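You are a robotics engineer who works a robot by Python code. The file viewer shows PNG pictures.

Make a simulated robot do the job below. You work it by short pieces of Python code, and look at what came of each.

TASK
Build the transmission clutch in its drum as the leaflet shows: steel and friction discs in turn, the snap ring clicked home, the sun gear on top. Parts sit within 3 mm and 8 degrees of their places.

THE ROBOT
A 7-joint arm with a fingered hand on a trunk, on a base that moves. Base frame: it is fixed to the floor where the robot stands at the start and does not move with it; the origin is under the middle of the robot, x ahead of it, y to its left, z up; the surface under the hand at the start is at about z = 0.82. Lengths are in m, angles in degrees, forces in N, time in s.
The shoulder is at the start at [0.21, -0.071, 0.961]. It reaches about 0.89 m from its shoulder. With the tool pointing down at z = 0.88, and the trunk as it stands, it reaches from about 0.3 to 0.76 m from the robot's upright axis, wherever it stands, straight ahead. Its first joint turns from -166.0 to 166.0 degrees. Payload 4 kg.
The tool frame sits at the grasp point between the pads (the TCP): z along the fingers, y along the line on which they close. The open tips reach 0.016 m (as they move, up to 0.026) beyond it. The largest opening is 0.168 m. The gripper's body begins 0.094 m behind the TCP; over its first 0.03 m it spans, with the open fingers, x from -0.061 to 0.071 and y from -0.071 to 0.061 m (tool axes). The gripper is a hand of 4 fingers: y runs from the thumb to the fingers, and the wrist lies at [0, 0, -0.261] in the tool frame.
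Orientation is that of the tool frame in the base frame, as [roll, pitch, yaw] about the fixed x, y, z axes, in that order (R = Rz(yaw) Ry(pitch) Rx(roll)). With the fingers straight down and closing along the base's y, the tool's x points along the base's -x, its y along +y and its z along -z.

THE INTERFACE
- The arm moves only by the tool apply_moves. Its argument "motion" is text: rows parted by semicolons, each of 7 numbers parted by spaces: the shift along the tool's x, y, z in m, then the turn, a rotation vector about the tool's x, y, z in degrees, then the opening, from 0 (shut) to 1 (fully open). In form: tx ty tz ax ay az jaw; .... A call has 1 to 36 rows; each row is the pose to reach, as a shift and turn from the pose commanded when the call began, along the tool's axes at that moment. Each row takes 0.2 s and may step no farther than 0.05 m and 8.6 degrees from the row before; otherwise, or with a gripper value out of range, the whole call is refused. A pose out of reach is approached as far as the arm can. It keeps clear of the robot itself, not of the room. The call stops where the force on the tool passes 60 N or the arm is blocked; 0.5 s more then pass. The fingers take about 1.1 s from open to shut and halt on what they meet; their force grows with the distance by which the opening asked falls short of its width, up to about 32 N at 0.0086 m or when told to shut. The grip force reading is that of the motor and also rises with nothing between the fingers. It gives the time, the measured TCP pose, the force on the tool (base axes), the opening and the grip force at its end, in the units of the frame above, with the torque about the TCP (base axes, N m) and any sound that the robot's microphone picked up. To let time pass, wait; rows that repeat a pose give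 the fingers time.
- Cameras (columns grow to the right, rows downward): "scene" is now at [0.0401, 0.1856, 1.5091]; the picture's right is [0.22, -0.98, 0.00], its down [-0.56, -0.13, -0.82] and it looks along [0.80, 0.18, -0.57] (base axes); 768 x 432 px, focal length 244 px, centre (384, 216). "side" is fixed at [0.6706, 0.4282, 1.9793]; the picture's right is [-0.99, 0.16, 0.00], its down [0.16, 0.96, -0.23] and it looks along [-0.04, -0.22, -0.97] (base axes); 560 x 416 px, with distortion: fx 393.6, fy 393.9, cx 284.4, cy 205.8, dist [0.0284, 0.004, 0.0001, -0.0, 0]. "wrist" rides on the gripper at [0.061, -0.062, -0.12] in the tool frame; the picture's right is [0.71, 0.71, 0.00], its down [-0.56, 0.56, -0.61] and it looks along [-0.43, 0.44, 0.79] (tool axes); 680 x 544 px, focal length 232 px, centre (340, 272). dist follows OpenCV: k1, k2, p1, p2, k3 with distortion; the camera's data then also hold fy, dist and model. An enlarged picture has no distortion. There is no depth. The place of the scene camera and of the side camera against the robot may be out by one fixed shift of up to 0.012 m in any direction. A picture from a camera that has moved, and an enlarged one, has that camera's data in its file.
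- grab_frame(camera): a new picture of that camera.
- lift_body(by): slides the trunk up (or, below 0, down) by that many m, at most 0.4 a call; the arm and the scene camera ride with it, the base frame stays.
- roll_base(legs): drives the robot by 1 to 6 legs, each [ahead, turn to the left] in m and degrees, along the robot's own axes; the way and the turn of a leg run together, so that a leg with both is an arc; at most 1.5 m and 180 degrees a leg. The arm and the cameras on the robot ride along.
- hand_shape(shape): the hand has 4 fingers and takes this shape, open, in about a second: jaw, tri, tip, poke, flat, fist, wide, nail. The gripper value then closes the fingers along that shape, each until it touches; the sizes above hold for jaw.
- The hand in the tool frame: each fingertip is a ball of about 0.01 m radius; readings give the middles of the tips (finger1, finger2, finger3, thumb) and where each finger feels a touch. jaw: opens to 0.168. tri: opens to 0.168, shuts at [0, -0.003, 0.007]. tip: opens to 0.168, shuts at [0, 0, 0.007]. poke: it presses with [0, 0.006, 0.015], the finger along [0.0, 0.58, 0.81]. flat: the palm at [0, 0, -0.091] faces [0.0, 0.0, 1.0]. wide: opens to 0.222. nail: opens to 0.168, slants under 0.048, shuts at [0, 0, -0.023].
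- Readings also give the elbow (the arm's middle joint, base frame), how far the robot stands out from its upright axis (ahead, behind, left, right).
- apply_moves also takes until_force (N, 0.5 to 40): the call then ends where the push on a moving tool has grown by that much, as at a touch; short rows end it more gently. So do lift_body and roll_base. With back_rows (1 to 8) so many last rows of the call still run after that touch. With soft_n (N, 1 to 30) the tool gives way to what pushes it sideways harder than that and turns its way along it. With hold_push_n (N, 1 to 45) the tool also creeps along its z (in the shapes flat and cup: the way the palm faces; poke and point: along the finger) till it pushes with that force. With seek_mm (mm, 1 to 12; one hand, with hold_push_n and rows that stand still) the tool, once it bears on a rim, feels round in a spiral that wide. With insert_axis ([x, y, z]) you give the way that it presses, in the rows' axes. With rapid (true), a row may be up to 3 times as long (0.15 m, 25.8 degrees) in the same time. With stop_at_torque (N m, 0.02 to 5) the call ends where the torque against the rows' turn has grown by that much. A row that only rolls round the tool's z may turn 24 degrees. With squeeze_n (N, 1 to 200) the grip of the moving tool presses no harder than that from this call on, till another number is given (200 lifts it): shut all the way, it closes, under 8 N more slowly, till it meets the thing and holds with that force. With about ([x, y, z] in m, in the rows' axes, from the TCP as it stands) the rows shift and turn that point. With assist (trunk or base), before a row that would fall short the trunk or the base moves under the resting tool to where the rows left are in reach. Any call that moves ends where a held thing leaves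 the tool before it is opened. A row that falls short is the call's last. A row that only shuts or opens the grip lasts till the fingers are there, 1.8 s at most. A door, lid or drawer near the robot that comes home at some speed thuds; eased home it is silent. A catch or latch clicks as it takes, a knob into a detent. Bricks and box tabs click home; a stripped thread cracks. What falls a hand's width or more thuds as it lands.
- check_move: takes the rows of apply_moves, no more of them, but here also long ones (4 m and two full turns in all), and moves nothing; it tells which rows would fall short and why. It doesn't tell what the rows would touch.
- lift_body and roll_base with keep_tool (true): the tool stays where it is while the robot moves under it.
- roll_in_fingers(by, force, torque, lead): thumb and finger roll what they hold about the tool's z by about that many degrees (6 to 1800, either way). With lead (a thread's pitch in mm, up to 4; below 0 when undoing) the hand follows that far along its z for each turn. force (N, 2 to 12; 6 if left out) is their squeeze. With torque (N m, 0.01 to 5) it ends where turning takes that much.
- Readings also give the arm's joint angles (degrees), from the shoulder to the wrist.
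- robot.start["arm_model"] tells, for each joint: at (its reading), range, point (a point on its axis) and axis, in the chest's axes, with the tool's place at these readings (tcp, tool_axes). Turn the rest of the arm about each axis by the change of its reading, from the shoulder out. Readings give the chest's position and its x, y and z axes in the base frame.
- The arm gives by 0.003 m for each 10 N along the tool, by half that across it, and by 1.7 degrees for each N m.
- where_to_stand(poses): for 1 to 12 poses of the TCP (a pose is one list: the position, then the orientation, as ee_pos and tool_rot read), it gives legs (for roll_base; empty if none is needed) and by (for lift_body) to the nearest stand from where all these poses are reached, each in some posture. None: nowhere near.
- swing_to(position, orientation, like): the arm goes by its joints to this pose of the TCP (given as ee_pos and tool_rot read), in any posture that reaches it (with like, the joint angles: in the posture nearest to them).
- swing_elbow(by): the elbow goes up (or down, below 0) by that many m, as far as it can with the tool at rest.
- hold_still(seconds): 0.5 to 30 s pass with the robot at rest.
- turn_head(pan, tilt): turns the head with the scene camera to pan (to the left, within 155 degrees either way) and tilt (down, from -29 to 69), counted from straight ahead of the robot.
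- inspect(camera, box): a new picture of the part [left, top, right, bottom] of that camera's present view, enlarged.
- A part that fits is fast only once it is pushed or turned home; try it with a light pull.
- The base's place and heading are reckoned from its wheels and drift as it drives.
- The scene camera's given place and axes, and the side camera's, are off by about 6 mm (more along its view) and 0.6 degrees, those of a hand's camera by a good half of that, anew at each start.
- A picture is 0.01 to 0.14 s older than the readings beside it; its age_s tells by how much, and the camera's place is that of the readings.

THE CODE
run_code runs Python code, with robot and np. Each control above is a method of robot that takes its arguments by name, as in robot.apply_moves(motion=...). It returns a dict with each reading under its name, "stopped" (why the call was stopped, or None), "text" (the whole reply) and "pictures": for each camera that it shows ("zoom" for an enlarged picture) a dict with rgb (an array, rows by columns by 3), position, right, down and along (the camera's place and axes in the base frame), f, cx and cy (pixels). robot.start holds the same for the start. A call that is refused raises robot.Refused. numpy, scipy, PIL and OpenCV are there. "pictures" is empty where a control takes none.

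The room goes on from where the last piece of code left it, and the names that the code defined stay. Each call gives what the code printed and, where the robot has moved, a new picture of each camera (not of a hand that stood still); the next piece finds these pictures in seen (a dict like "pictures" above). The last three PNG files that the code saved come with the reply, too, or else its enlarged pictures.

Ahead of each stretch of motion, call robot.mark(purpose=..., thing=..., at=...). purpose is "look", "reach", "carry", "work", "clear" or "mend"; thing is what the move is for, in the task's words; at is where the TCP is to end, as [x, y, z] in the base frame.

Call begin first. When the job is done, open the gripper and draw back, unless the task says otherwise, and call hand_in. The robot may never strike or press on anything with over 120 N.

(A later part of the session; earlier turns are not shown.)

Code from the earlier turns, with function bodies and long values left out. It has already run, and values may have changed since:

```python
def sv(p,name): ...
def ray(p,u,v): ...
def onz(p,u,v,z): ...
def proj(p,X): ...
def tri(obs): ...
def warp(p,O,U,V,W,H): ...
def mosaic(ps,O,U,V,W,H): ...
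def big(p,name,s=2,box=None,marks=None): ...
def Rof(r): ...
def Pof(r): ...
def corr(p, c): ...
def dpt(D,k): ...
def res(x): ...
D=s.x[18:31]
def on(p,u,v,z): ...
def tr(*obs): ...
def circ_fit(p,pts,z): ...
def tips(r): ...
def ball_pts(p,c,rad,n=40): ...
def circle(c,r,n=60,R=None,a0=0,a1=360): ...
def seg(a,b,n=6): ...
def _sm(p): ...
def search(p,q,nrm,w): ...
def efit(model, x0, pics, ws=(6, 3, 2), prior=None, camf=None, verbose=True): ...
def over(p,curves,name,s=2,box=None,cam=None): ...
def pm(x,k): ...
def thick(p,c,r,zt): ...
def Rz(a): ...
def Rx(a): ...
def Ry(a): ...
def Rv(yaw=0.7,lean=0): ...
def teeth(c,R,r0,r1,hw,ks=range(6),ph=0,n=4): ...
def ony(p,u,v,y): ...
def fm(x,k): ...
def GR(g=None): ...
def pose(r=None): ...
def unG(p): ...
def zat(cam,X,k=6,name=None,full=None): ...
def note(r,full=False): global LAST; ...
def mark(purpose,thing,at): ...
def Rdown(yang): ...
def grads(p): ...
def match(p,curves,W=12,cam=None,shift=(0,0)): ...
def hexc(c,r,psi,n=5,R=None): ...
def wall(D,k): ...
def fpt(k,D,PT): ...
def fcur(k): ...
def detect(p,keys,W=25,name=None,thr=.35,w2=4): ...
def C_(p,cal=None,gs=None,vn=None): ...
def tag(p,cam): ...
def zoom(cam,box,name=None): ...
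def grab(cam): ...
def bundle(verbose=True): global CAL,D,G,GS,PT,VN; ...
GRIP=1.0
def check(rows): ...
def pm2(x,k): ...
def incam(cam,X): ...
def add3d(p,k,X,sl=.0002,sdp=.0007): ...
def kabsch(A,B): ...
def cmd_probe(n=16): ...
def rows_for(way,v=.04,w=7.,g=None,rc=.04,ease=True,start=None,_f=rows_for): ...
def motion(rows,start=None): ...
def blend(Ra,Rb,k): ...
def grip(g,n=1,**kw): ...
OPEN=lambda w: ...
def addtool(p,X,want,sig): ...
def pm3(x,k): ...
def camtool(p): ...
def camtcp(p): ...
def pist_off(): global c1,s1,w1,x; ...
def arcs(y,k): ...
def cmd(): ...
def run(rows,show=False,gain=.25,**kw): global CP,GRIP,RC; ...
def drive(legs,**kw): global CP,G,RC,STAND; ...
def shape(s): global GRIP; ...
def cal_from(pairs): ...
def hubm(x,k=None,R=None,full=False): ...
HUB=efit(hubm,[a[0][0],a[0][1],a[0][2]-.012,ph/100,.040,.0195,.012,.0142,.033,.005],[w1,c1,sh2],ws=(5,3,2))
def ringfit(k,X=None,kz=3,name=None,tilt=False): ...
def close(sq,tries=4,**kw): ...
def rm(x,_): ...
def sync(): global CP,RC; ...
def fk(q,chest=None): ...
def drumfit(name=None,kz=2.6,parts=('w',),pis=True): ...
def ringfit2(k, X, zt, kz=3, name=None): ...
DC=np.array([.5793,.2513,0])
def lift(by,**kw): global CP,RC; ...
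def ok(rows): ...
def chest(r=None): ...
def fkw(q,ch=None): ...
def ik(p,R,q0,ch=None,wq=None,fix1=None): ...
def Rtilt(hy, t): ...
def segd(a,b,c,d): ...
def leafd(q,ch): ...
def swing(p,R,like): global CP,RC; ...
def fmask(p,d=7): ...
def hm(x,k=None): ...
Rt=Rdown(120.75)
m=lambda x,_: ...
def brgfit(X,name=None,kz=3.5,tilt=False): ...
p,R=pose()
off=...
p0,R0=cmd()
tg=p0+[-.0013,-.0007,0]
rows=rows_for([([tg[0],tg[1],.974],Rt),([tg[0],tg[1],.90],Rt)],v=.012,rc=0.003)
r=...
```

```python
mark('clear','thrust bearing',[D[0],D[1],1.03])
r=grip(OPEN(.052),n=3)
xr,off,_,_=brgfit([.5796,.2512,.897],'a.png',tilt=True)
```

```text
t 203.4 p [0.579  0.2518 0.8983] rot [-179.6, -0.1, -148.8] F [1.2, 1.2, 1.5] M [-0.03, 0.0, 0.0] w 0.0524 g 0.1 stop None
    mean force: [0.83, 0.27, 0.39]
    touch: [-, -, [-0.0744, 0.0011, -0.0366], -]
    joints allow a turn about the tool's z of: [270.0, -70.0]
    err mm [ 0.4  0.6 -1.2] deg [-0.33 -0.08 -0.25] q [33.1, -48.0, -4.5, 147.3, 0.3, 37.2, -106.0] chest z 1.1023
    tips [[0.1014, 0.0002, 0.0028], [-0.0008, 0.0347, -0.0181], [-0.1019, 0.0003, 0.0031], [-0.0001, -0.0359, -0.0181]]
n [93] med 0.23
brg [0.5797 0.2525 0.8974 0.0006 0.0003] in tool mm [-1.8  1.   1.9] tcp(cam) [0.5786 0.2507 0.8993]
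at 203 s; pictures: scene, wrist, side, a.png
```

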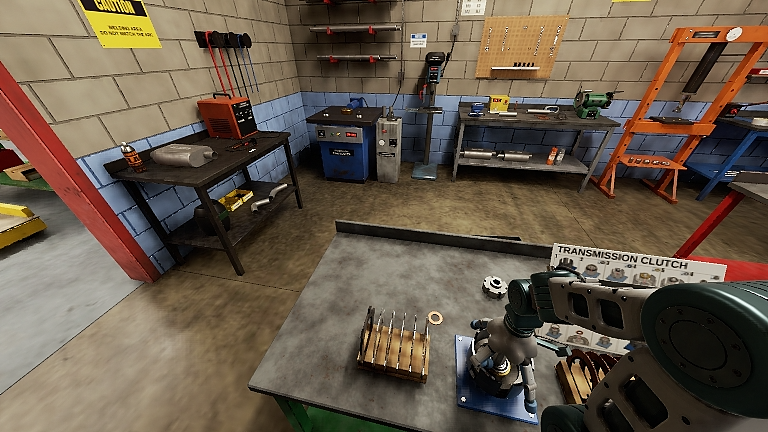

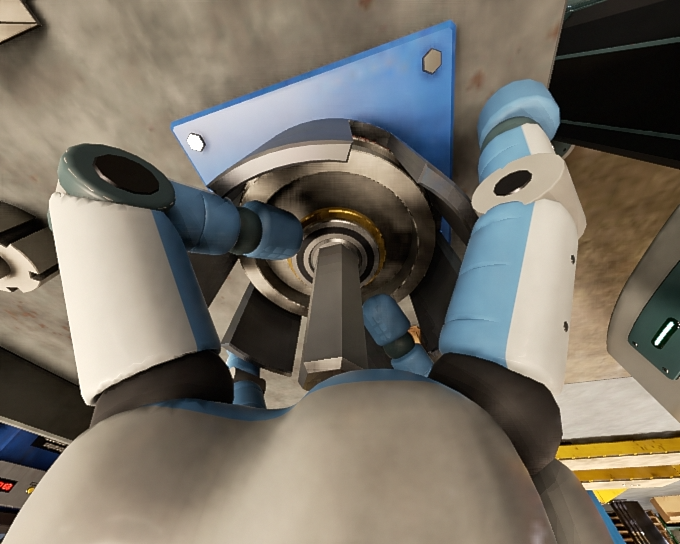

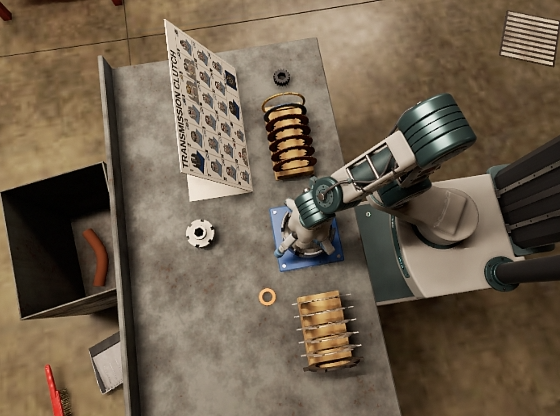

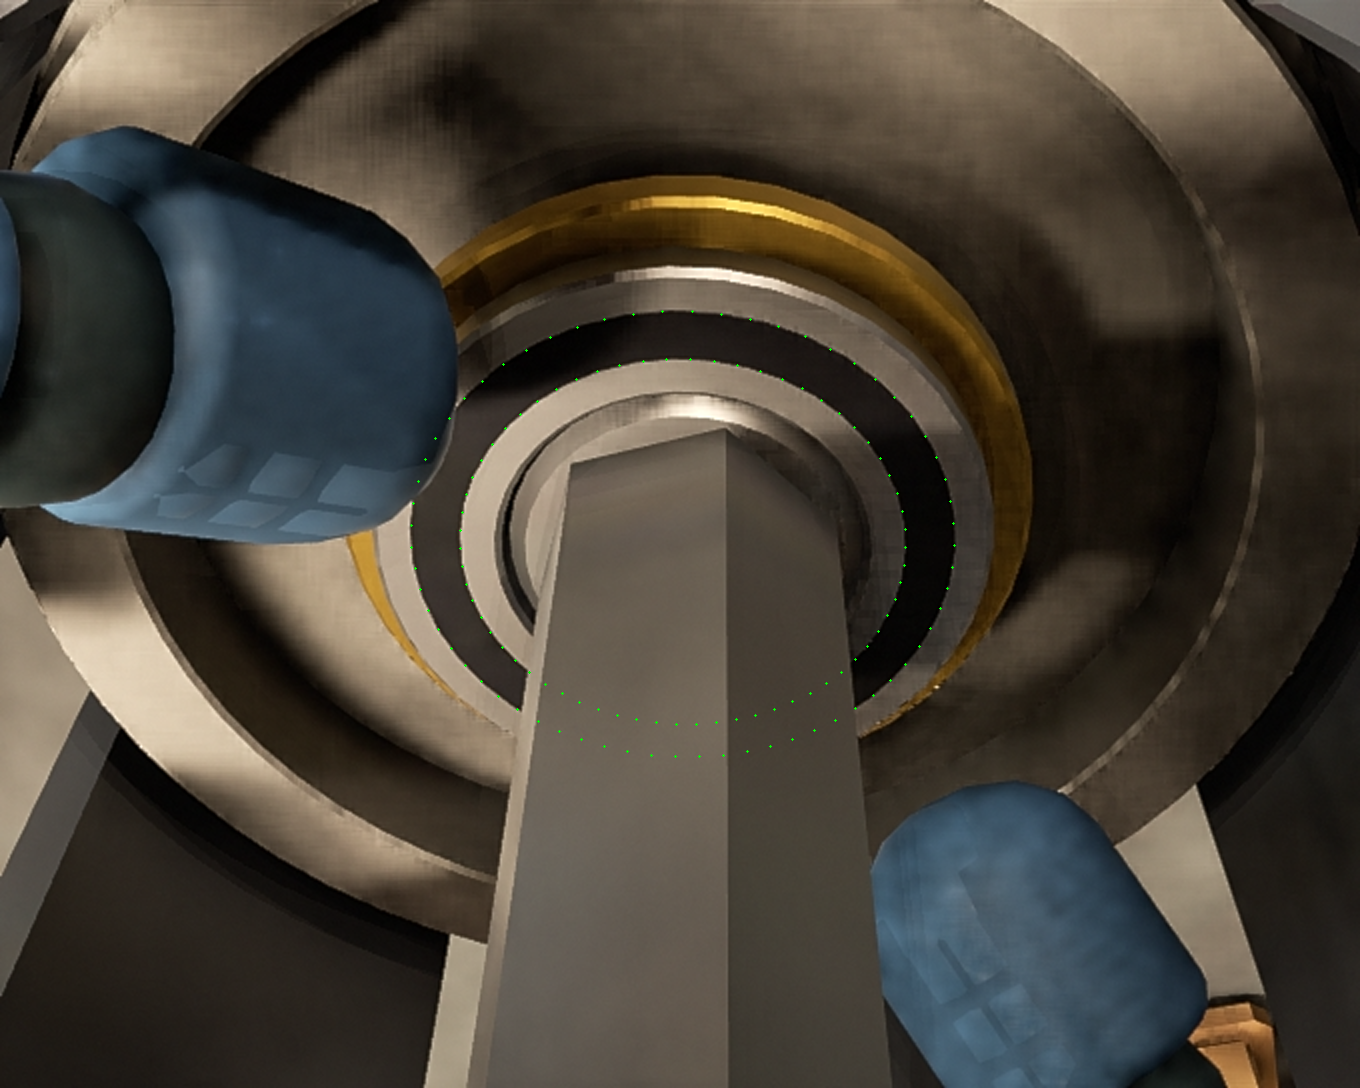

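```python
p0,R0=cmd();Rh=Rdown(28.4)
rows=rows_for([([p0[0],p0[1],.94],R0)],v=.02,ease=False);rows+=rows_for([([p0[0],p0[1],1.02],R0),([p0[0]+.08,p0[1]+.005,1.025],Rdown(100))],v=.04,start=rows[-1][:2],rc=.025)
if ok(rows):
    r=run(rows);r=shape('jaw')
    mark('reach','hub',[HUB[0],HUB[1],.873])
    rows=rows_for([([HUB[0]-.02,HUB[1]+.02,.99],Rh),([HUB[0],HUB[1],.93],Rh),([HUB[0],HUB[1],.90],Rh)],v=.035,w=8,rc=.04,g=(1.,OPEN(.052)))
    if ok(rows):
        r=run(rows,show=True,squeeze_n=7)
        f=grab('wrist');w=fmask(zat('wrist',[HUB[0],HUB[1],.86],2.5,full=f));x=efit(hm,[HUB[0],HUB[1],HUB[3],.001],[w],ws=(8,5,3,2),prior=lambda x:[x[3]/.002]);P_,R_=camtcp(f)
        print(x,'hub-tcp mm',((x[:2]-P_[:2])*1000).round(1),P_);over(w,hm(x),'a.png',2)
```

```text
t 205.9 p [0.6589 0.2556 1.0244] rot [-180.0, -0.2, -169.1] F [0.1, -0.4, -0.2] M [0.01, 0.01, 0.0] w 0.0522 g 0.1 stop None
    joints allow a turn about the tool's z of: [280.0, -90.0]
    err mm [ 0.2 -0.8 -0.6] deg [-0.03  0.2   0.11] q [38.7, -52.5, -0.9, 114.0, 0.0, 67.0, -86.6] chest z 1.1017
t 206.8 p [0.6588 0.2556 1.0242] rot [-180.0, -0.2, -169.1] F [0.6, -0.1, 0.1] M [-0.01, -0.01, 0.0] w 0.1677 g 0.0 stop None
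t 210.1 p [0.8782 0.2017 0.9019] rot [180.0, -0.1, 118.9] F [-0.4, 0.7, 0.1] M [-0.02, -0.01, -0.01] w 0.0516 g 0.0 stop None
    joints allow a turn about the tool's z of: [210.0, -140.0]
    err mm [-2.2 -0.9  1.9] deg [ 0.09  0.05 -0.29] q [21.1, -18.3, 48.2, 66.7, -0.2, 65.0, -31.2] chest z 1.1017
    tips [[0.0347, 0.0006, 0.0071], [-0.0005, 0.0361, 0.0069], [-0.0352, -0.0001, 0.0069], [0.0001, -0.0347, 0.007]]
n [121] med 0.26
[0.8807 0.204  0.1304 0.0004] hub-tcp mm [3.3 2.6] [0.8774 0.2014 0.9015]
at 210 s; pictures: scene, wrist, side, a.png
```

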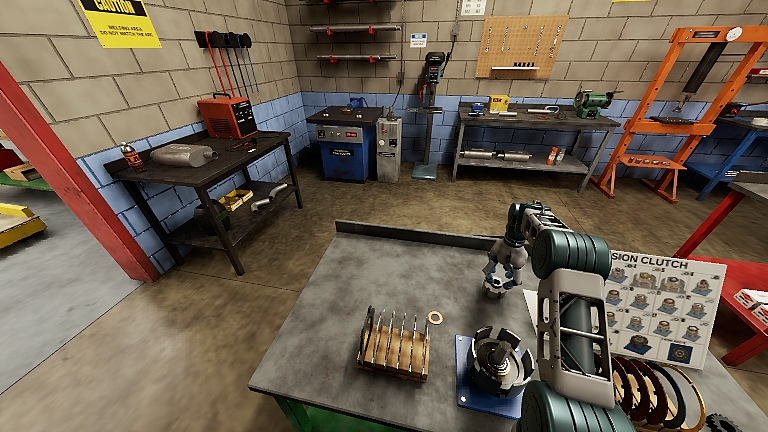

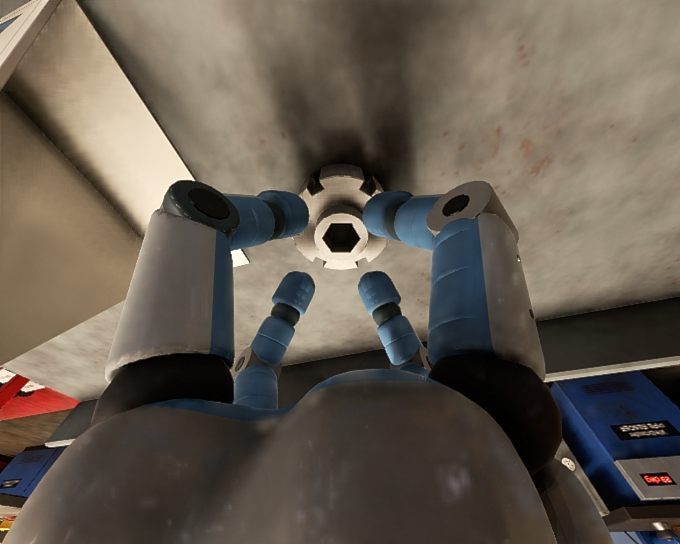

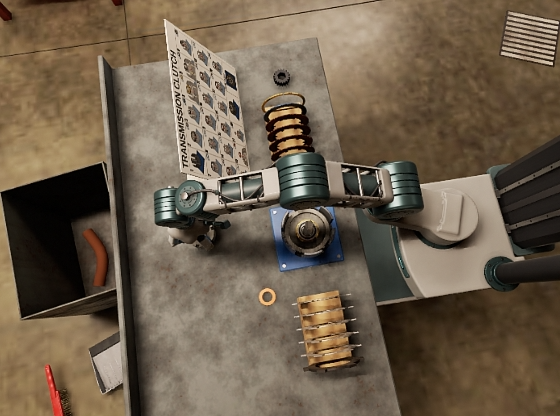

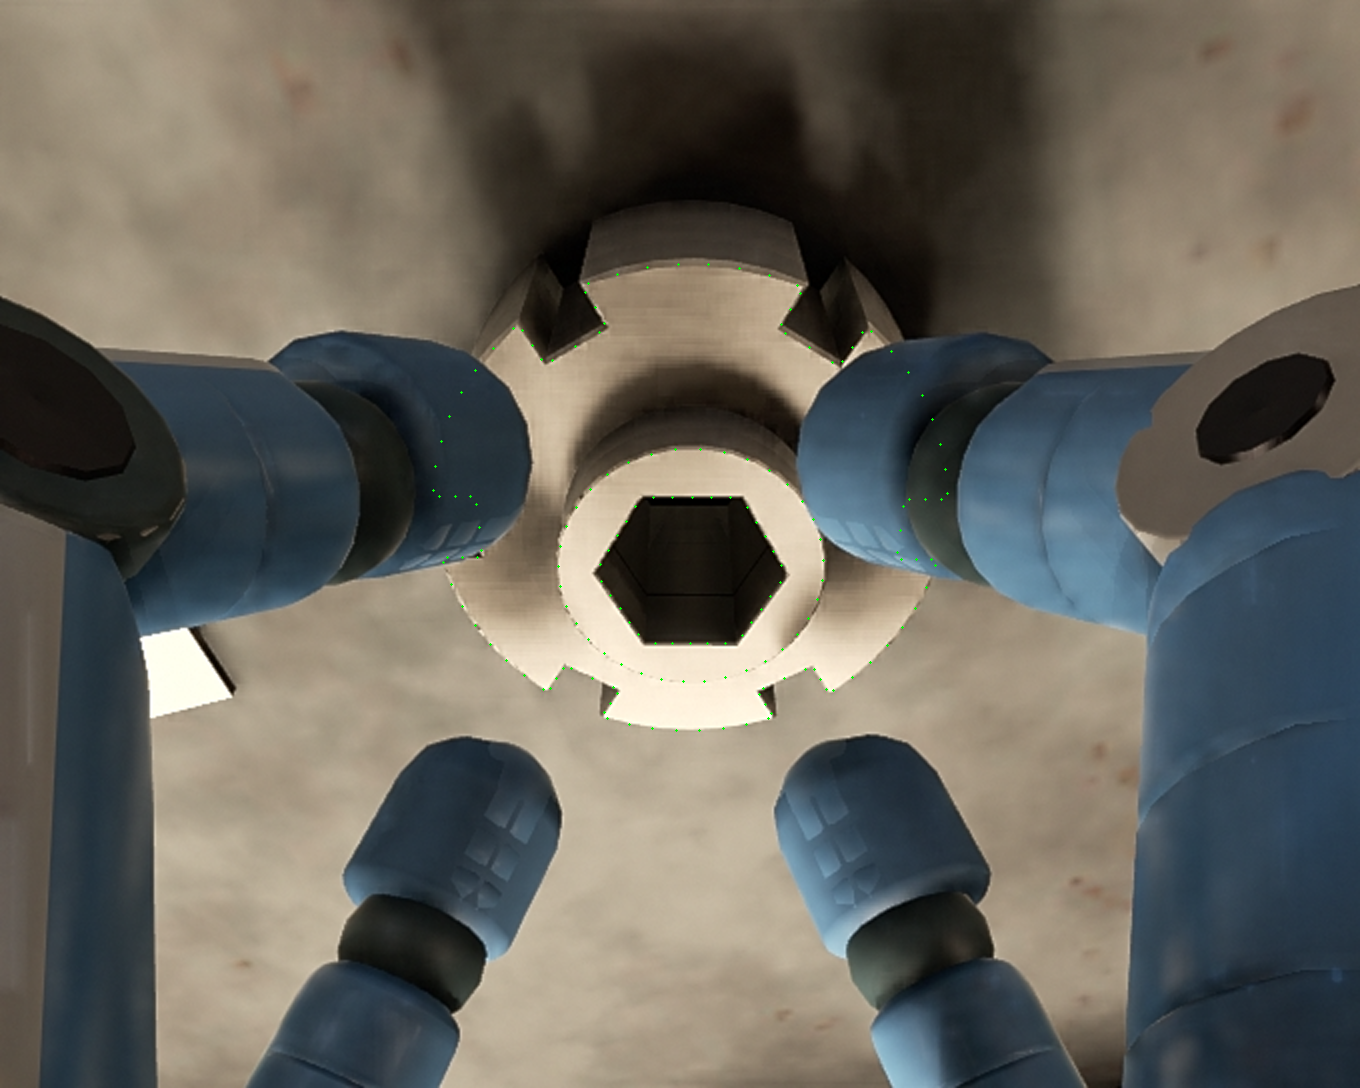

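```python
HUB[:2]=x[:2];HUB[3]=x[2];sync();p0,R0=cmd();tg=np.r_[p0[:2]+(x[:2]-P_[:2])*.85,.868]
rows=rows_for([([tg[0],tg[1],.882],Rh)],v=.01,ease=False)+[(np.r_[tg[:2],z],Rh,GRIP) for z in (.878,.875,.873,.871,.869,.867)]
r=run(rows,show=True,until_force=3)
def hubfit(X,ph,name=None,tilt=False,kz=2.5,ws=(8,5,3,2)):
    f=grab('wrist');w=fmask(zat('wrist',np.array(X)+[0,0,.003],kz,full=f))
    def m(x,_=None):
        h=HUB.copy();h[:3]=x[:3];h[3]=x[3];return hubm(h,R=Rx(x[4]*100)@Ry(x[5]*100) if tilt else None)
    x=efit(m,np.r_[X,ph/100,[0,0] if tilt else []],[w],ws=ws);P_,R_=camtcp(f);off=R_.T@(x[:3]-P_)
    print('hub',x,'in tool mm',(off*1000).round(1),'tcp(cam)',P_)
    if name: over(w,m(x),name,2)
    return x,off,P_,R_
x,off,P_,R_=hubfit([HUB[0],HUB[1],.855],HUB[3]*100,'a.png')
```

```text
t 212.4 p [0.8822 0.2046 0.8709] rot [-179.9, 0.1, 119.3] F [-0.2, 0.1, 0.5] M [0.02, 0.0, -0.01] w 0.0516 g 0.1 stop stopped in row 7: the force on the tool changed by as much as was asked; the commanded pose now lies on the row's line, as far along as the tool got
    touch: [[0.0375, 0.001, 0.0175], -, -, -]
    joints allow a turn about the tool's z of: [210.0, -140.0]
    stopped in row 7: the force on the tool changed by as much as was asked; the commanded pose now lies on the row's line, as far along as the tool got
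    err mm [1.6 0.8 3.9] deg [-0.14  0.04  0.11] q [20.6, -18.0, 51.9, 66.3, 0.3, 61.7, -31.6] chest z 1.1017
    tips [[0.0347, 0.0006, 0.0071], [-0.0005, 0.0361, 0.0069], [-0.036, 0.0, 0.007], [0.0001, -0.0347, 0.007]]
n [105] med 0.33
hub [0.8805 0.2038 0.8559 0.1301] in tool mm [ 0.9 -1.2 15.2] tcp(cam) [0.8819 0.2037 0.8711]
at 212 s; pictures: scene, wrist, side, a.png
```

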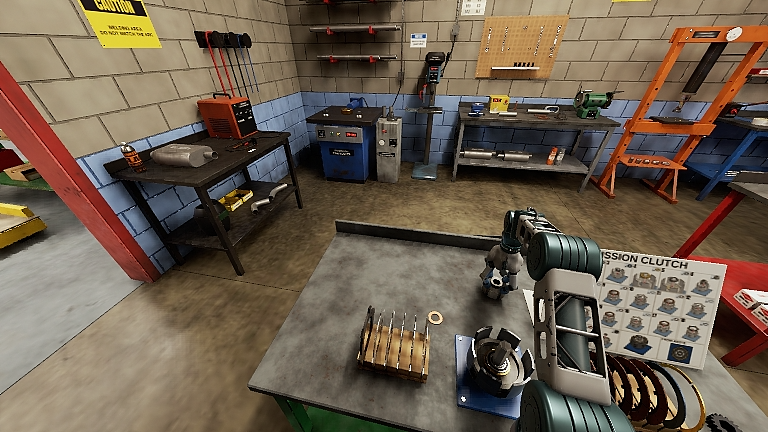

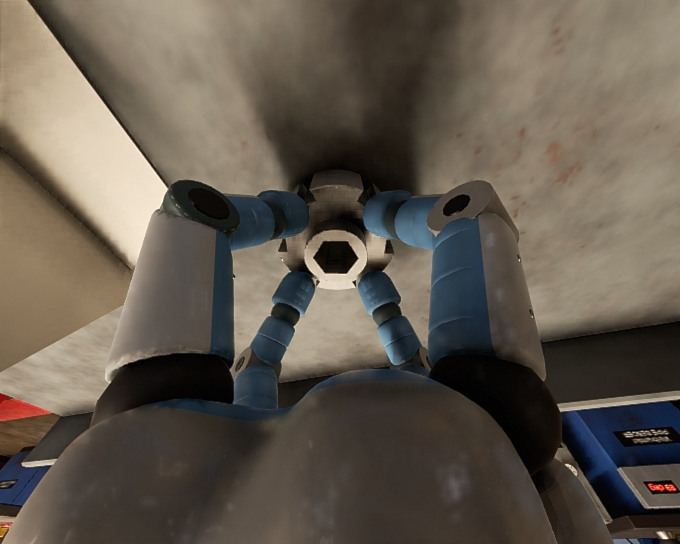

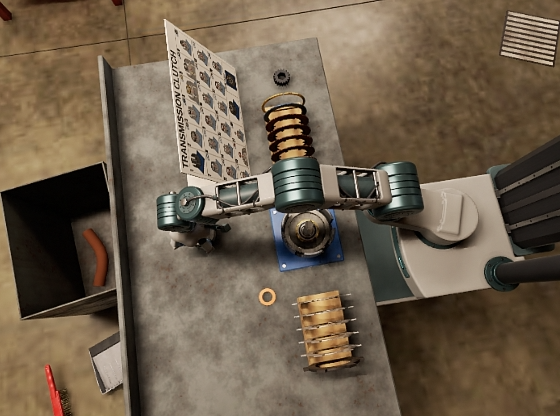

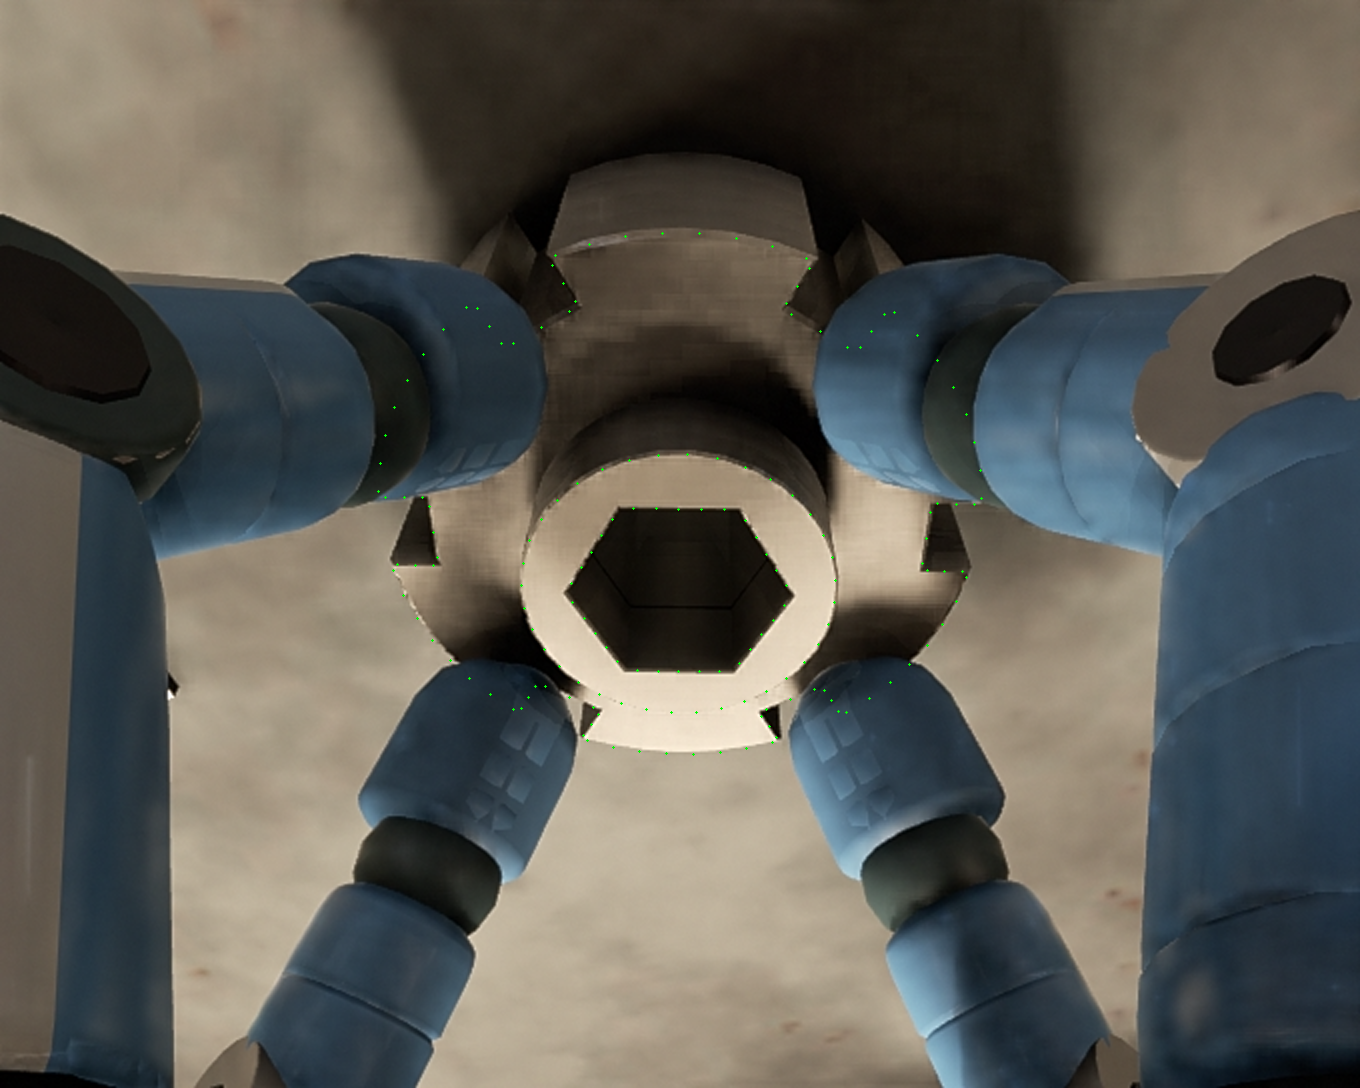

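```python
r=close(22)
if sum(t is not None for t in eval(str(r.get('touch',[1]*4)).replace('-,','None,'))) >=0 and r['grip_force']>13 and r['gripper_width']>.034:
    mark('carry','hub',[D[0],D[1],.946])
    p0,R0=cmd();r=run([(p0+[0,0,dz],Rh,0.) for dz in (.005,.012,.022,.035,.035,.035)],show=True)
p,R=pose();x,off,P_,R_=hubfit(p+R@off,x[3]*100,'a.png',tilt=True)
```

```text
t 214.0 p [0.8823 0.2047 0.8705] rot [180.0, 0.1, 119.3] F [0.5, 0.9, -0.9] M [0.05, -0.06, 0.02] w 0.0347 g 22.1 stop None
    mean force: [-0.14, 0.01, 0.72]
    touch: [[0.019, -0.0005, 0.0063], [0.0, 0.0203, 0.0079], [-0.0206, 0.0001, 0.0061], [-0.0001, -0.0198, 0.005]]
    joints allow a turn about the tool's z of: [210.0, -140.0]
    err mm [ 1.7  0.9 -0.4] deg [-0.09 -0.05  0.11] q [20.6, -18.1, 51.8, 66.5, 0.2, 61.5, -31.5] chest z 1.1017
    tips [[0.0257, -0.0003, 0.006], [0.0002, 0.0254, 0.0072], [-0.0261, 0.0, 0.0056], [-0.0004, -0.0261, 0.0059]]
t 215.6 p [0.8827 0.2041 0.9062] rot [-179.9, 0.1, 119.3] F [0.0, -0.8, -5.0] M [-0.01, 0.01, -0.04] w 0.0347 g 22.2 stop None
    mean force: [0.14, 0.05, -3.67]
    touch: [[0.019, -0.0004, 0.0063], [0.0009, 0.0187, 0.0066], [-0.02, 0.0001, 0.0062], [-0.0003, -0.019, 0.0062]]
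    joints allow a turn about the tool's z of: [210.0, -140.0]
    err mm [1.7 0.1 0.4] deg [-0.14  0.04  0.11] q [20.1, -17.4, 48.7, 64.8, 0.5, 66.3, -31.9] chest z 1.1024
    tips [[0.0257, -0.0003, 0.006], [0.0002, 0.0254, 0.0072], [-0.0261, 0.0, 0.0056], [-0.0004, -0.0261, 0.0059]]
n [62] med 0.27
hub [ 0.8797  0.2037  0.8921  0.1252 -0.0035  0.011 ] in tool mm [ 1.6 -2.2 13.5] tcp(cam) [0.8823 0.2035 0.9056]
at 216 s; pictures: scene, wrist, side, a.png
```

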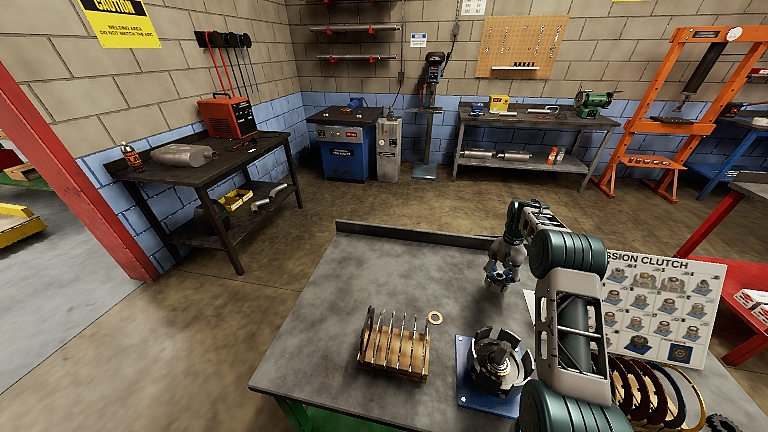

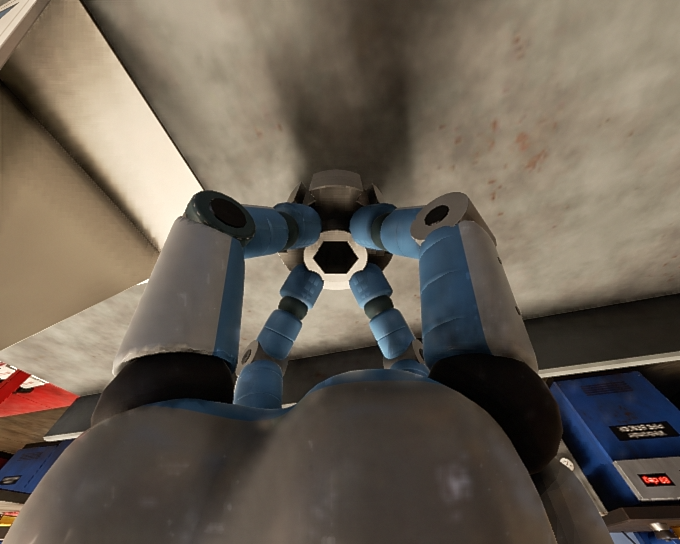

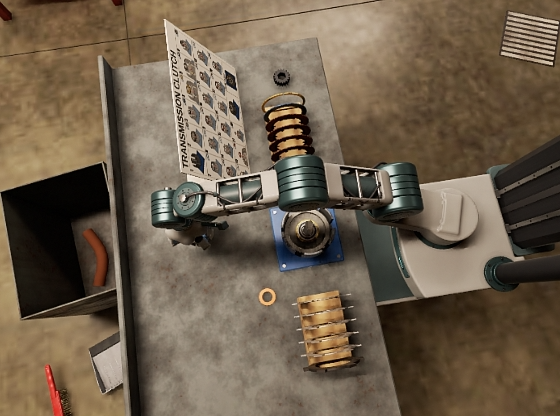

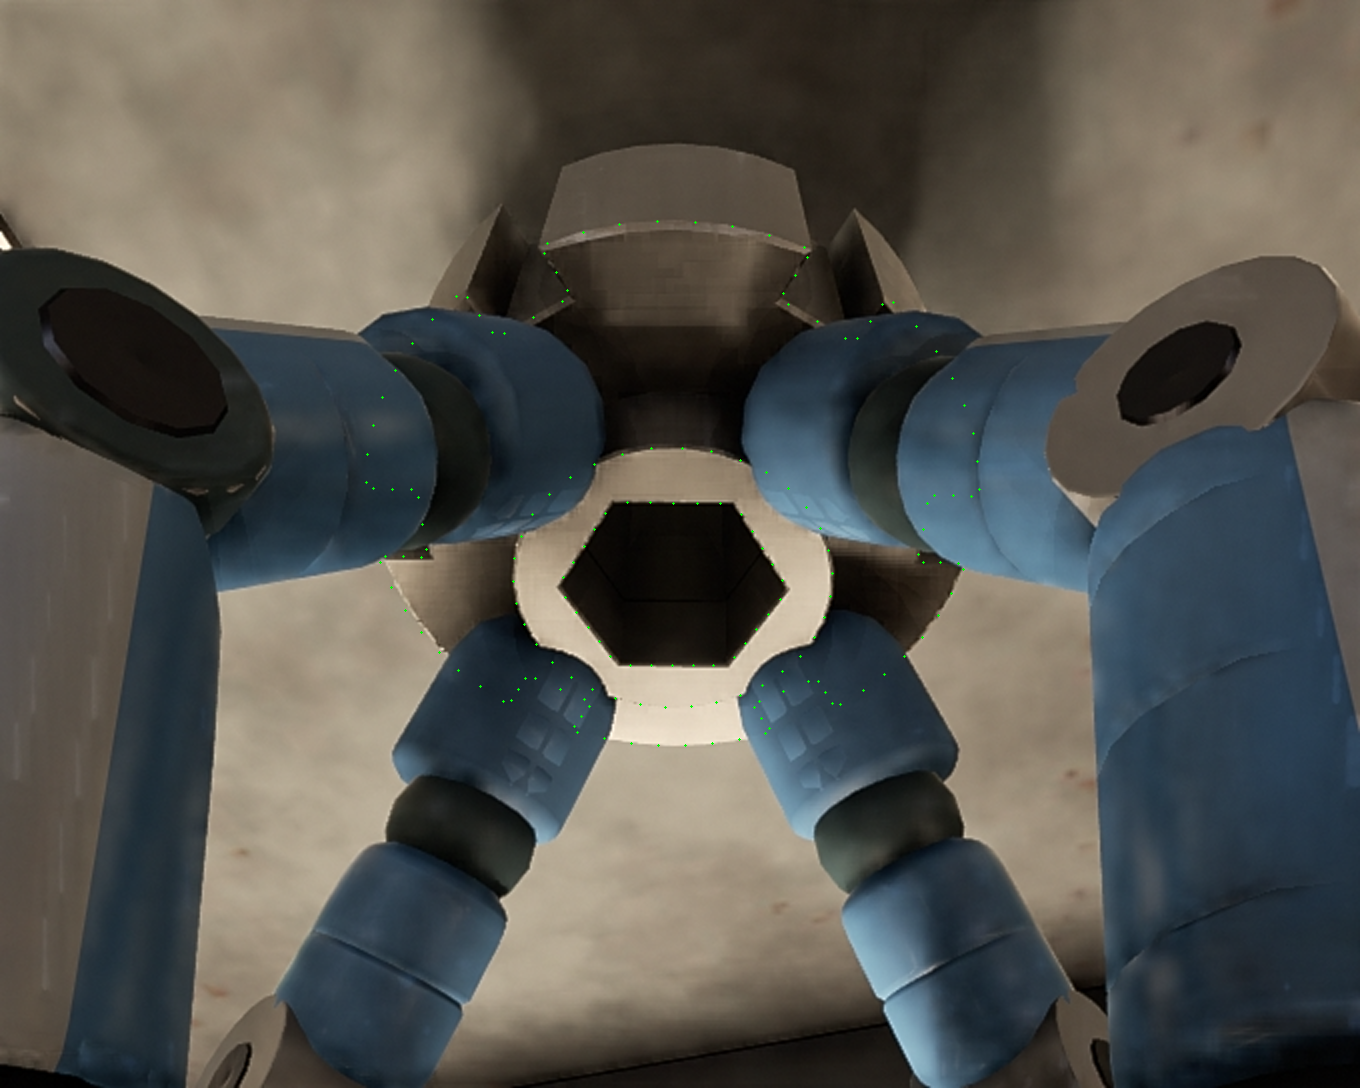

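```python
HUB[4:]*=1.025;p,R=pose();x,off,P_,R_=hubfit(p+R@[0,0,.0168],12.8)
hd=lambda R:np.degrees(np.arctan2(R[1,1],R[0,1]))
dph=x[3]*100-hd(R_);print('phase - heading',dph);Rt=Rdown(.75-dph);HOFF=off.copy()
p0,R0=cmd();DC=np.array([.5790,.2510,0]);tg=DC.copy()
rows=rows_for([([p0[0]-.01,p0[1]+.03,1.04],R0),([tg[0]+.02,tg[1],1.065],Rt),([tg[0],tg[1],1.036],Rt)],v=.035,w=7,rc=.05)
if ok(rows+[(np.r_[tg[:2],.99],Rt,0.),(np.r_[tg[:2],.945],Rt,0.)]):
    r=run(rows,show=True)
    p,R=pose();xh,off,P_,R_=hubfit(p+R@HOFF,.75,'b.png');x,P_,R_=drumfit('a.png',kz=2.4)
```

```text
n [62] med 0.4
hub [0.8828 0.2028 0.8875 0.1314] in tool mm [-0.7  0.1 18.1] tcp(cam) [0.8823 0.2035 0.9056]
phase - heading -15.365366178334764
t 219.1 p [0.5798 0.2503 1.0355] rot [-179.9, 0.3, 106.9] F [0.1, 0.0, -3.2] M [0.02, 0.02, 0.01] w 0.0347 g 21.9 stop None
    touch: [[0.019, 0.0001, 0.0057], [-0.0002, 0.0197, 0.0068], [-0.021, -0.0003, 0.0065], [-0.0004, -0.0193, 0.0055]]
    joints allow a turn about the tool's z of: [210.0, -170.0]
    err mm [ 0.8 -0.7 -0.5] deg [-0.32  0.01 -0.  ] q [25.8, -36.7, -25.1, 133.9, 0.9, 71.2, -6.4] chest z 1.102
    tips [[0.0257, -0.0003, 0.006], [0.0002, 0.0254, 0.0072], [-0.0261, 0.0, 0.0056], [-0.0004, -0.0261, 0.0059]]
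n [64] med 0.45
hub [0.58   0.249  1.0154 0.0097] in tool mm [-1.1  0.7 19.1] tcp(cam) [0.579  0.25   1.0346]
n [154] med 0.55
drum seen at [0.5784 0.2527] psi 0.57 dz -0.0002 minus tcp(cam) mm [-0.6  2.7] tcp(cam) [0.579  0.25   1.0346]
at 219 s; pictures: scene, wrist, side, b.png, a.png
```

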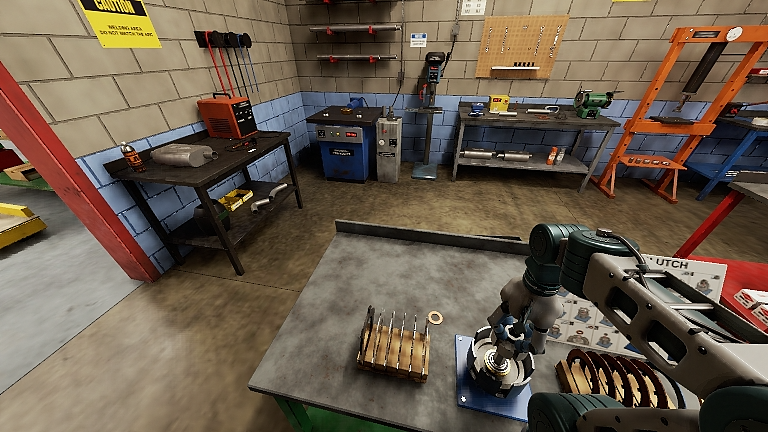

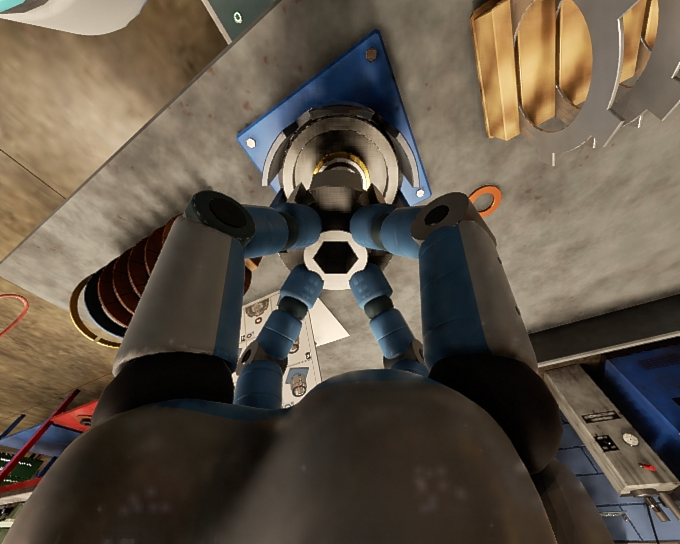

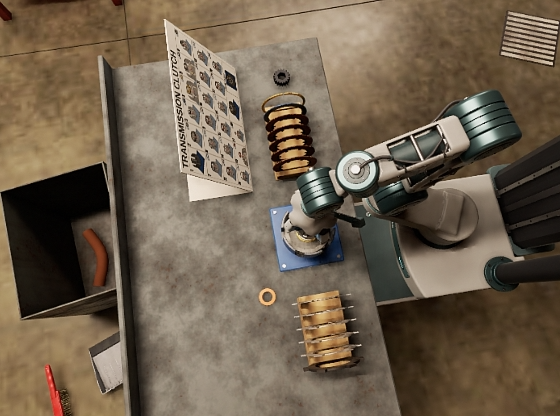

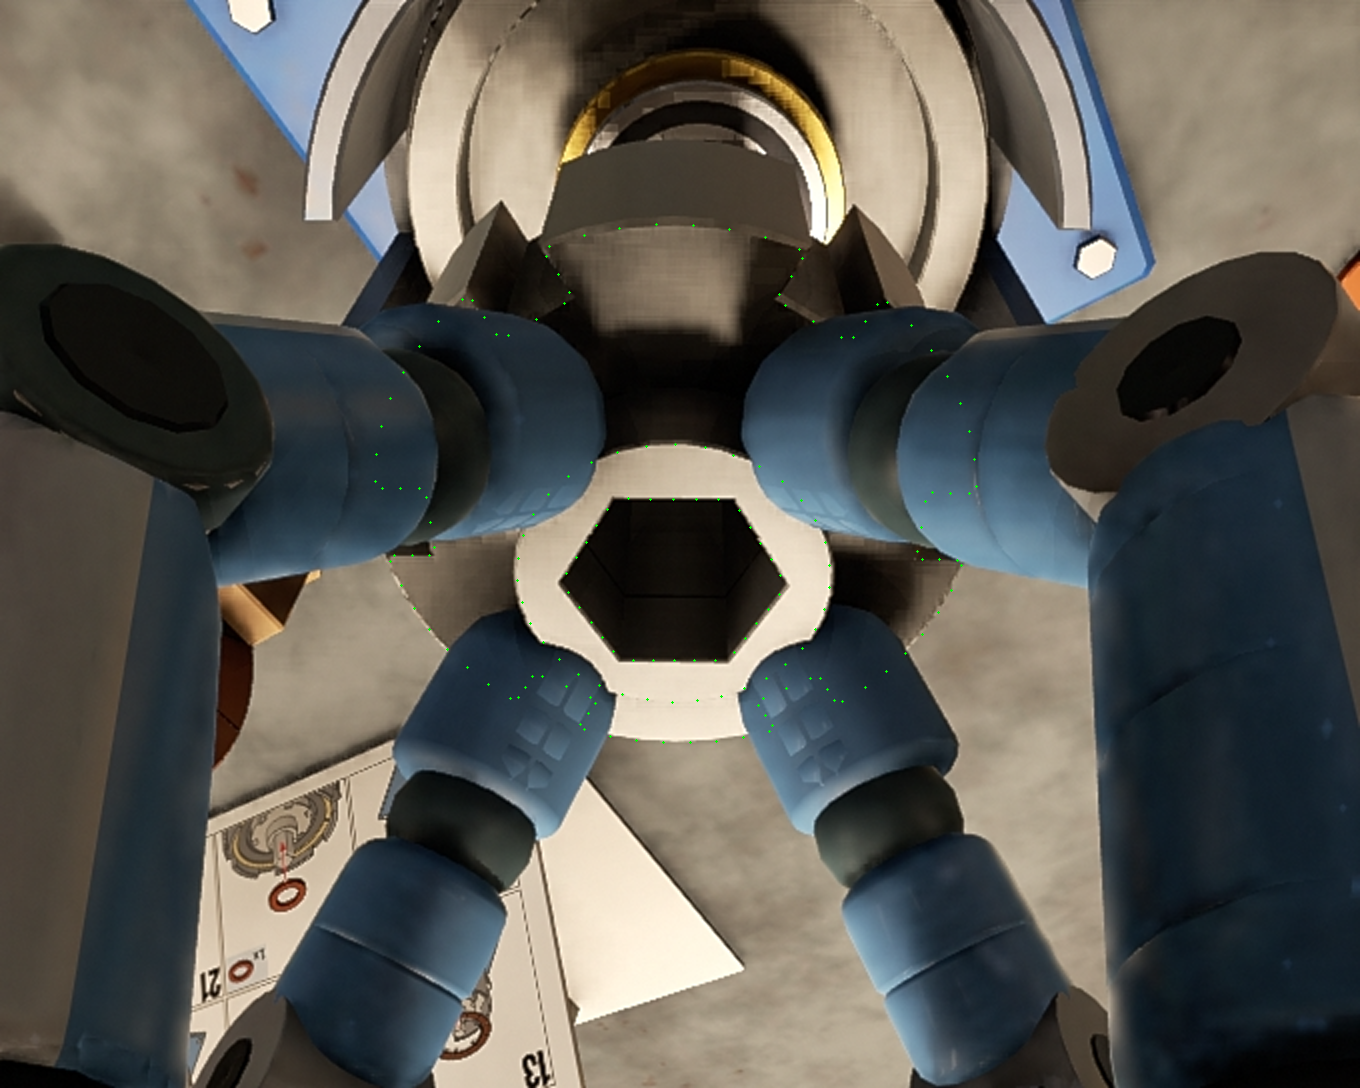

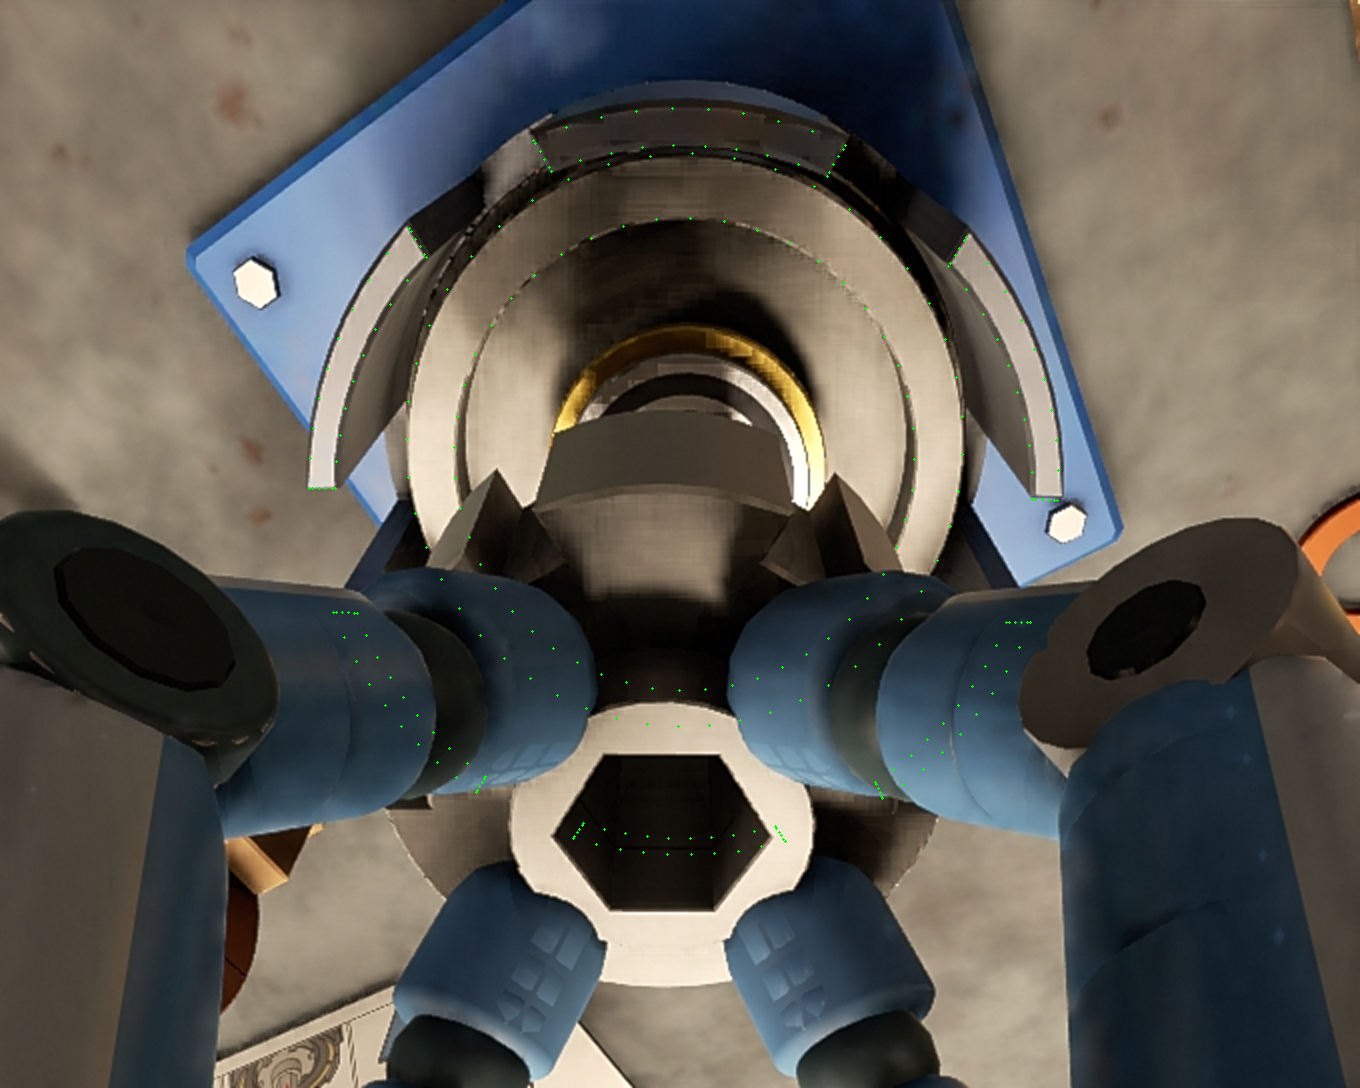

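```python
sync();p0,R0=cmd();tg=p0+[-.0004,.0028,0]
rows=[(np.r_[tg[:2],z],Rt,0.) for z in (1.034,1.031,1.028,1.025,1.022,1.018,1.013,1.006)]
r=run(rows,show=True,until_force=5)
x,P_,R_=drumfit('a.png',kz=2.4)
```

```text
t 221.2 p [0.5804 0.2531 1.0068] rot [-179.8, -0.2, 106.9] F [0.1, -1.2, -4.6] M [-0.04, 0.02, 0.01] w 0.0349 g 21.9 stop None
    touch: [[0.0193, 0.0001, 0.0069], [0.0002, 0.019, 0.0069], [-0.02, -0.0003, 0.0055], [0.0006, -0.0185, 0.0063]]
    joints allow a turn about the tool's z of: [210.0, -170.0]
    err mm [1.3 0.2 0.8] deg [ 0.14  0.25 -0.  ] q [25.5, -36.1, -22.9, 138.1, -0.3, 65.0, -5.6] chest z 1.102
    tips [[0.0257, -0.0003, 0.006], [0.0002, 0.0254, 0.0072], [-0.0261, 0.0, 0.0056], [-0.0004, -0.0261, 0.0059]]
n [144] med 0.53
drum seen at [0.5783 0.2539] psi 0.79 dz 0.0015 minus tcp(cam) mm [-1.2 -0.1] tcp(cam) [0.5795 0.2539 1.0074]
at 221 s; pictures: scene, wrist, side, a.png
```

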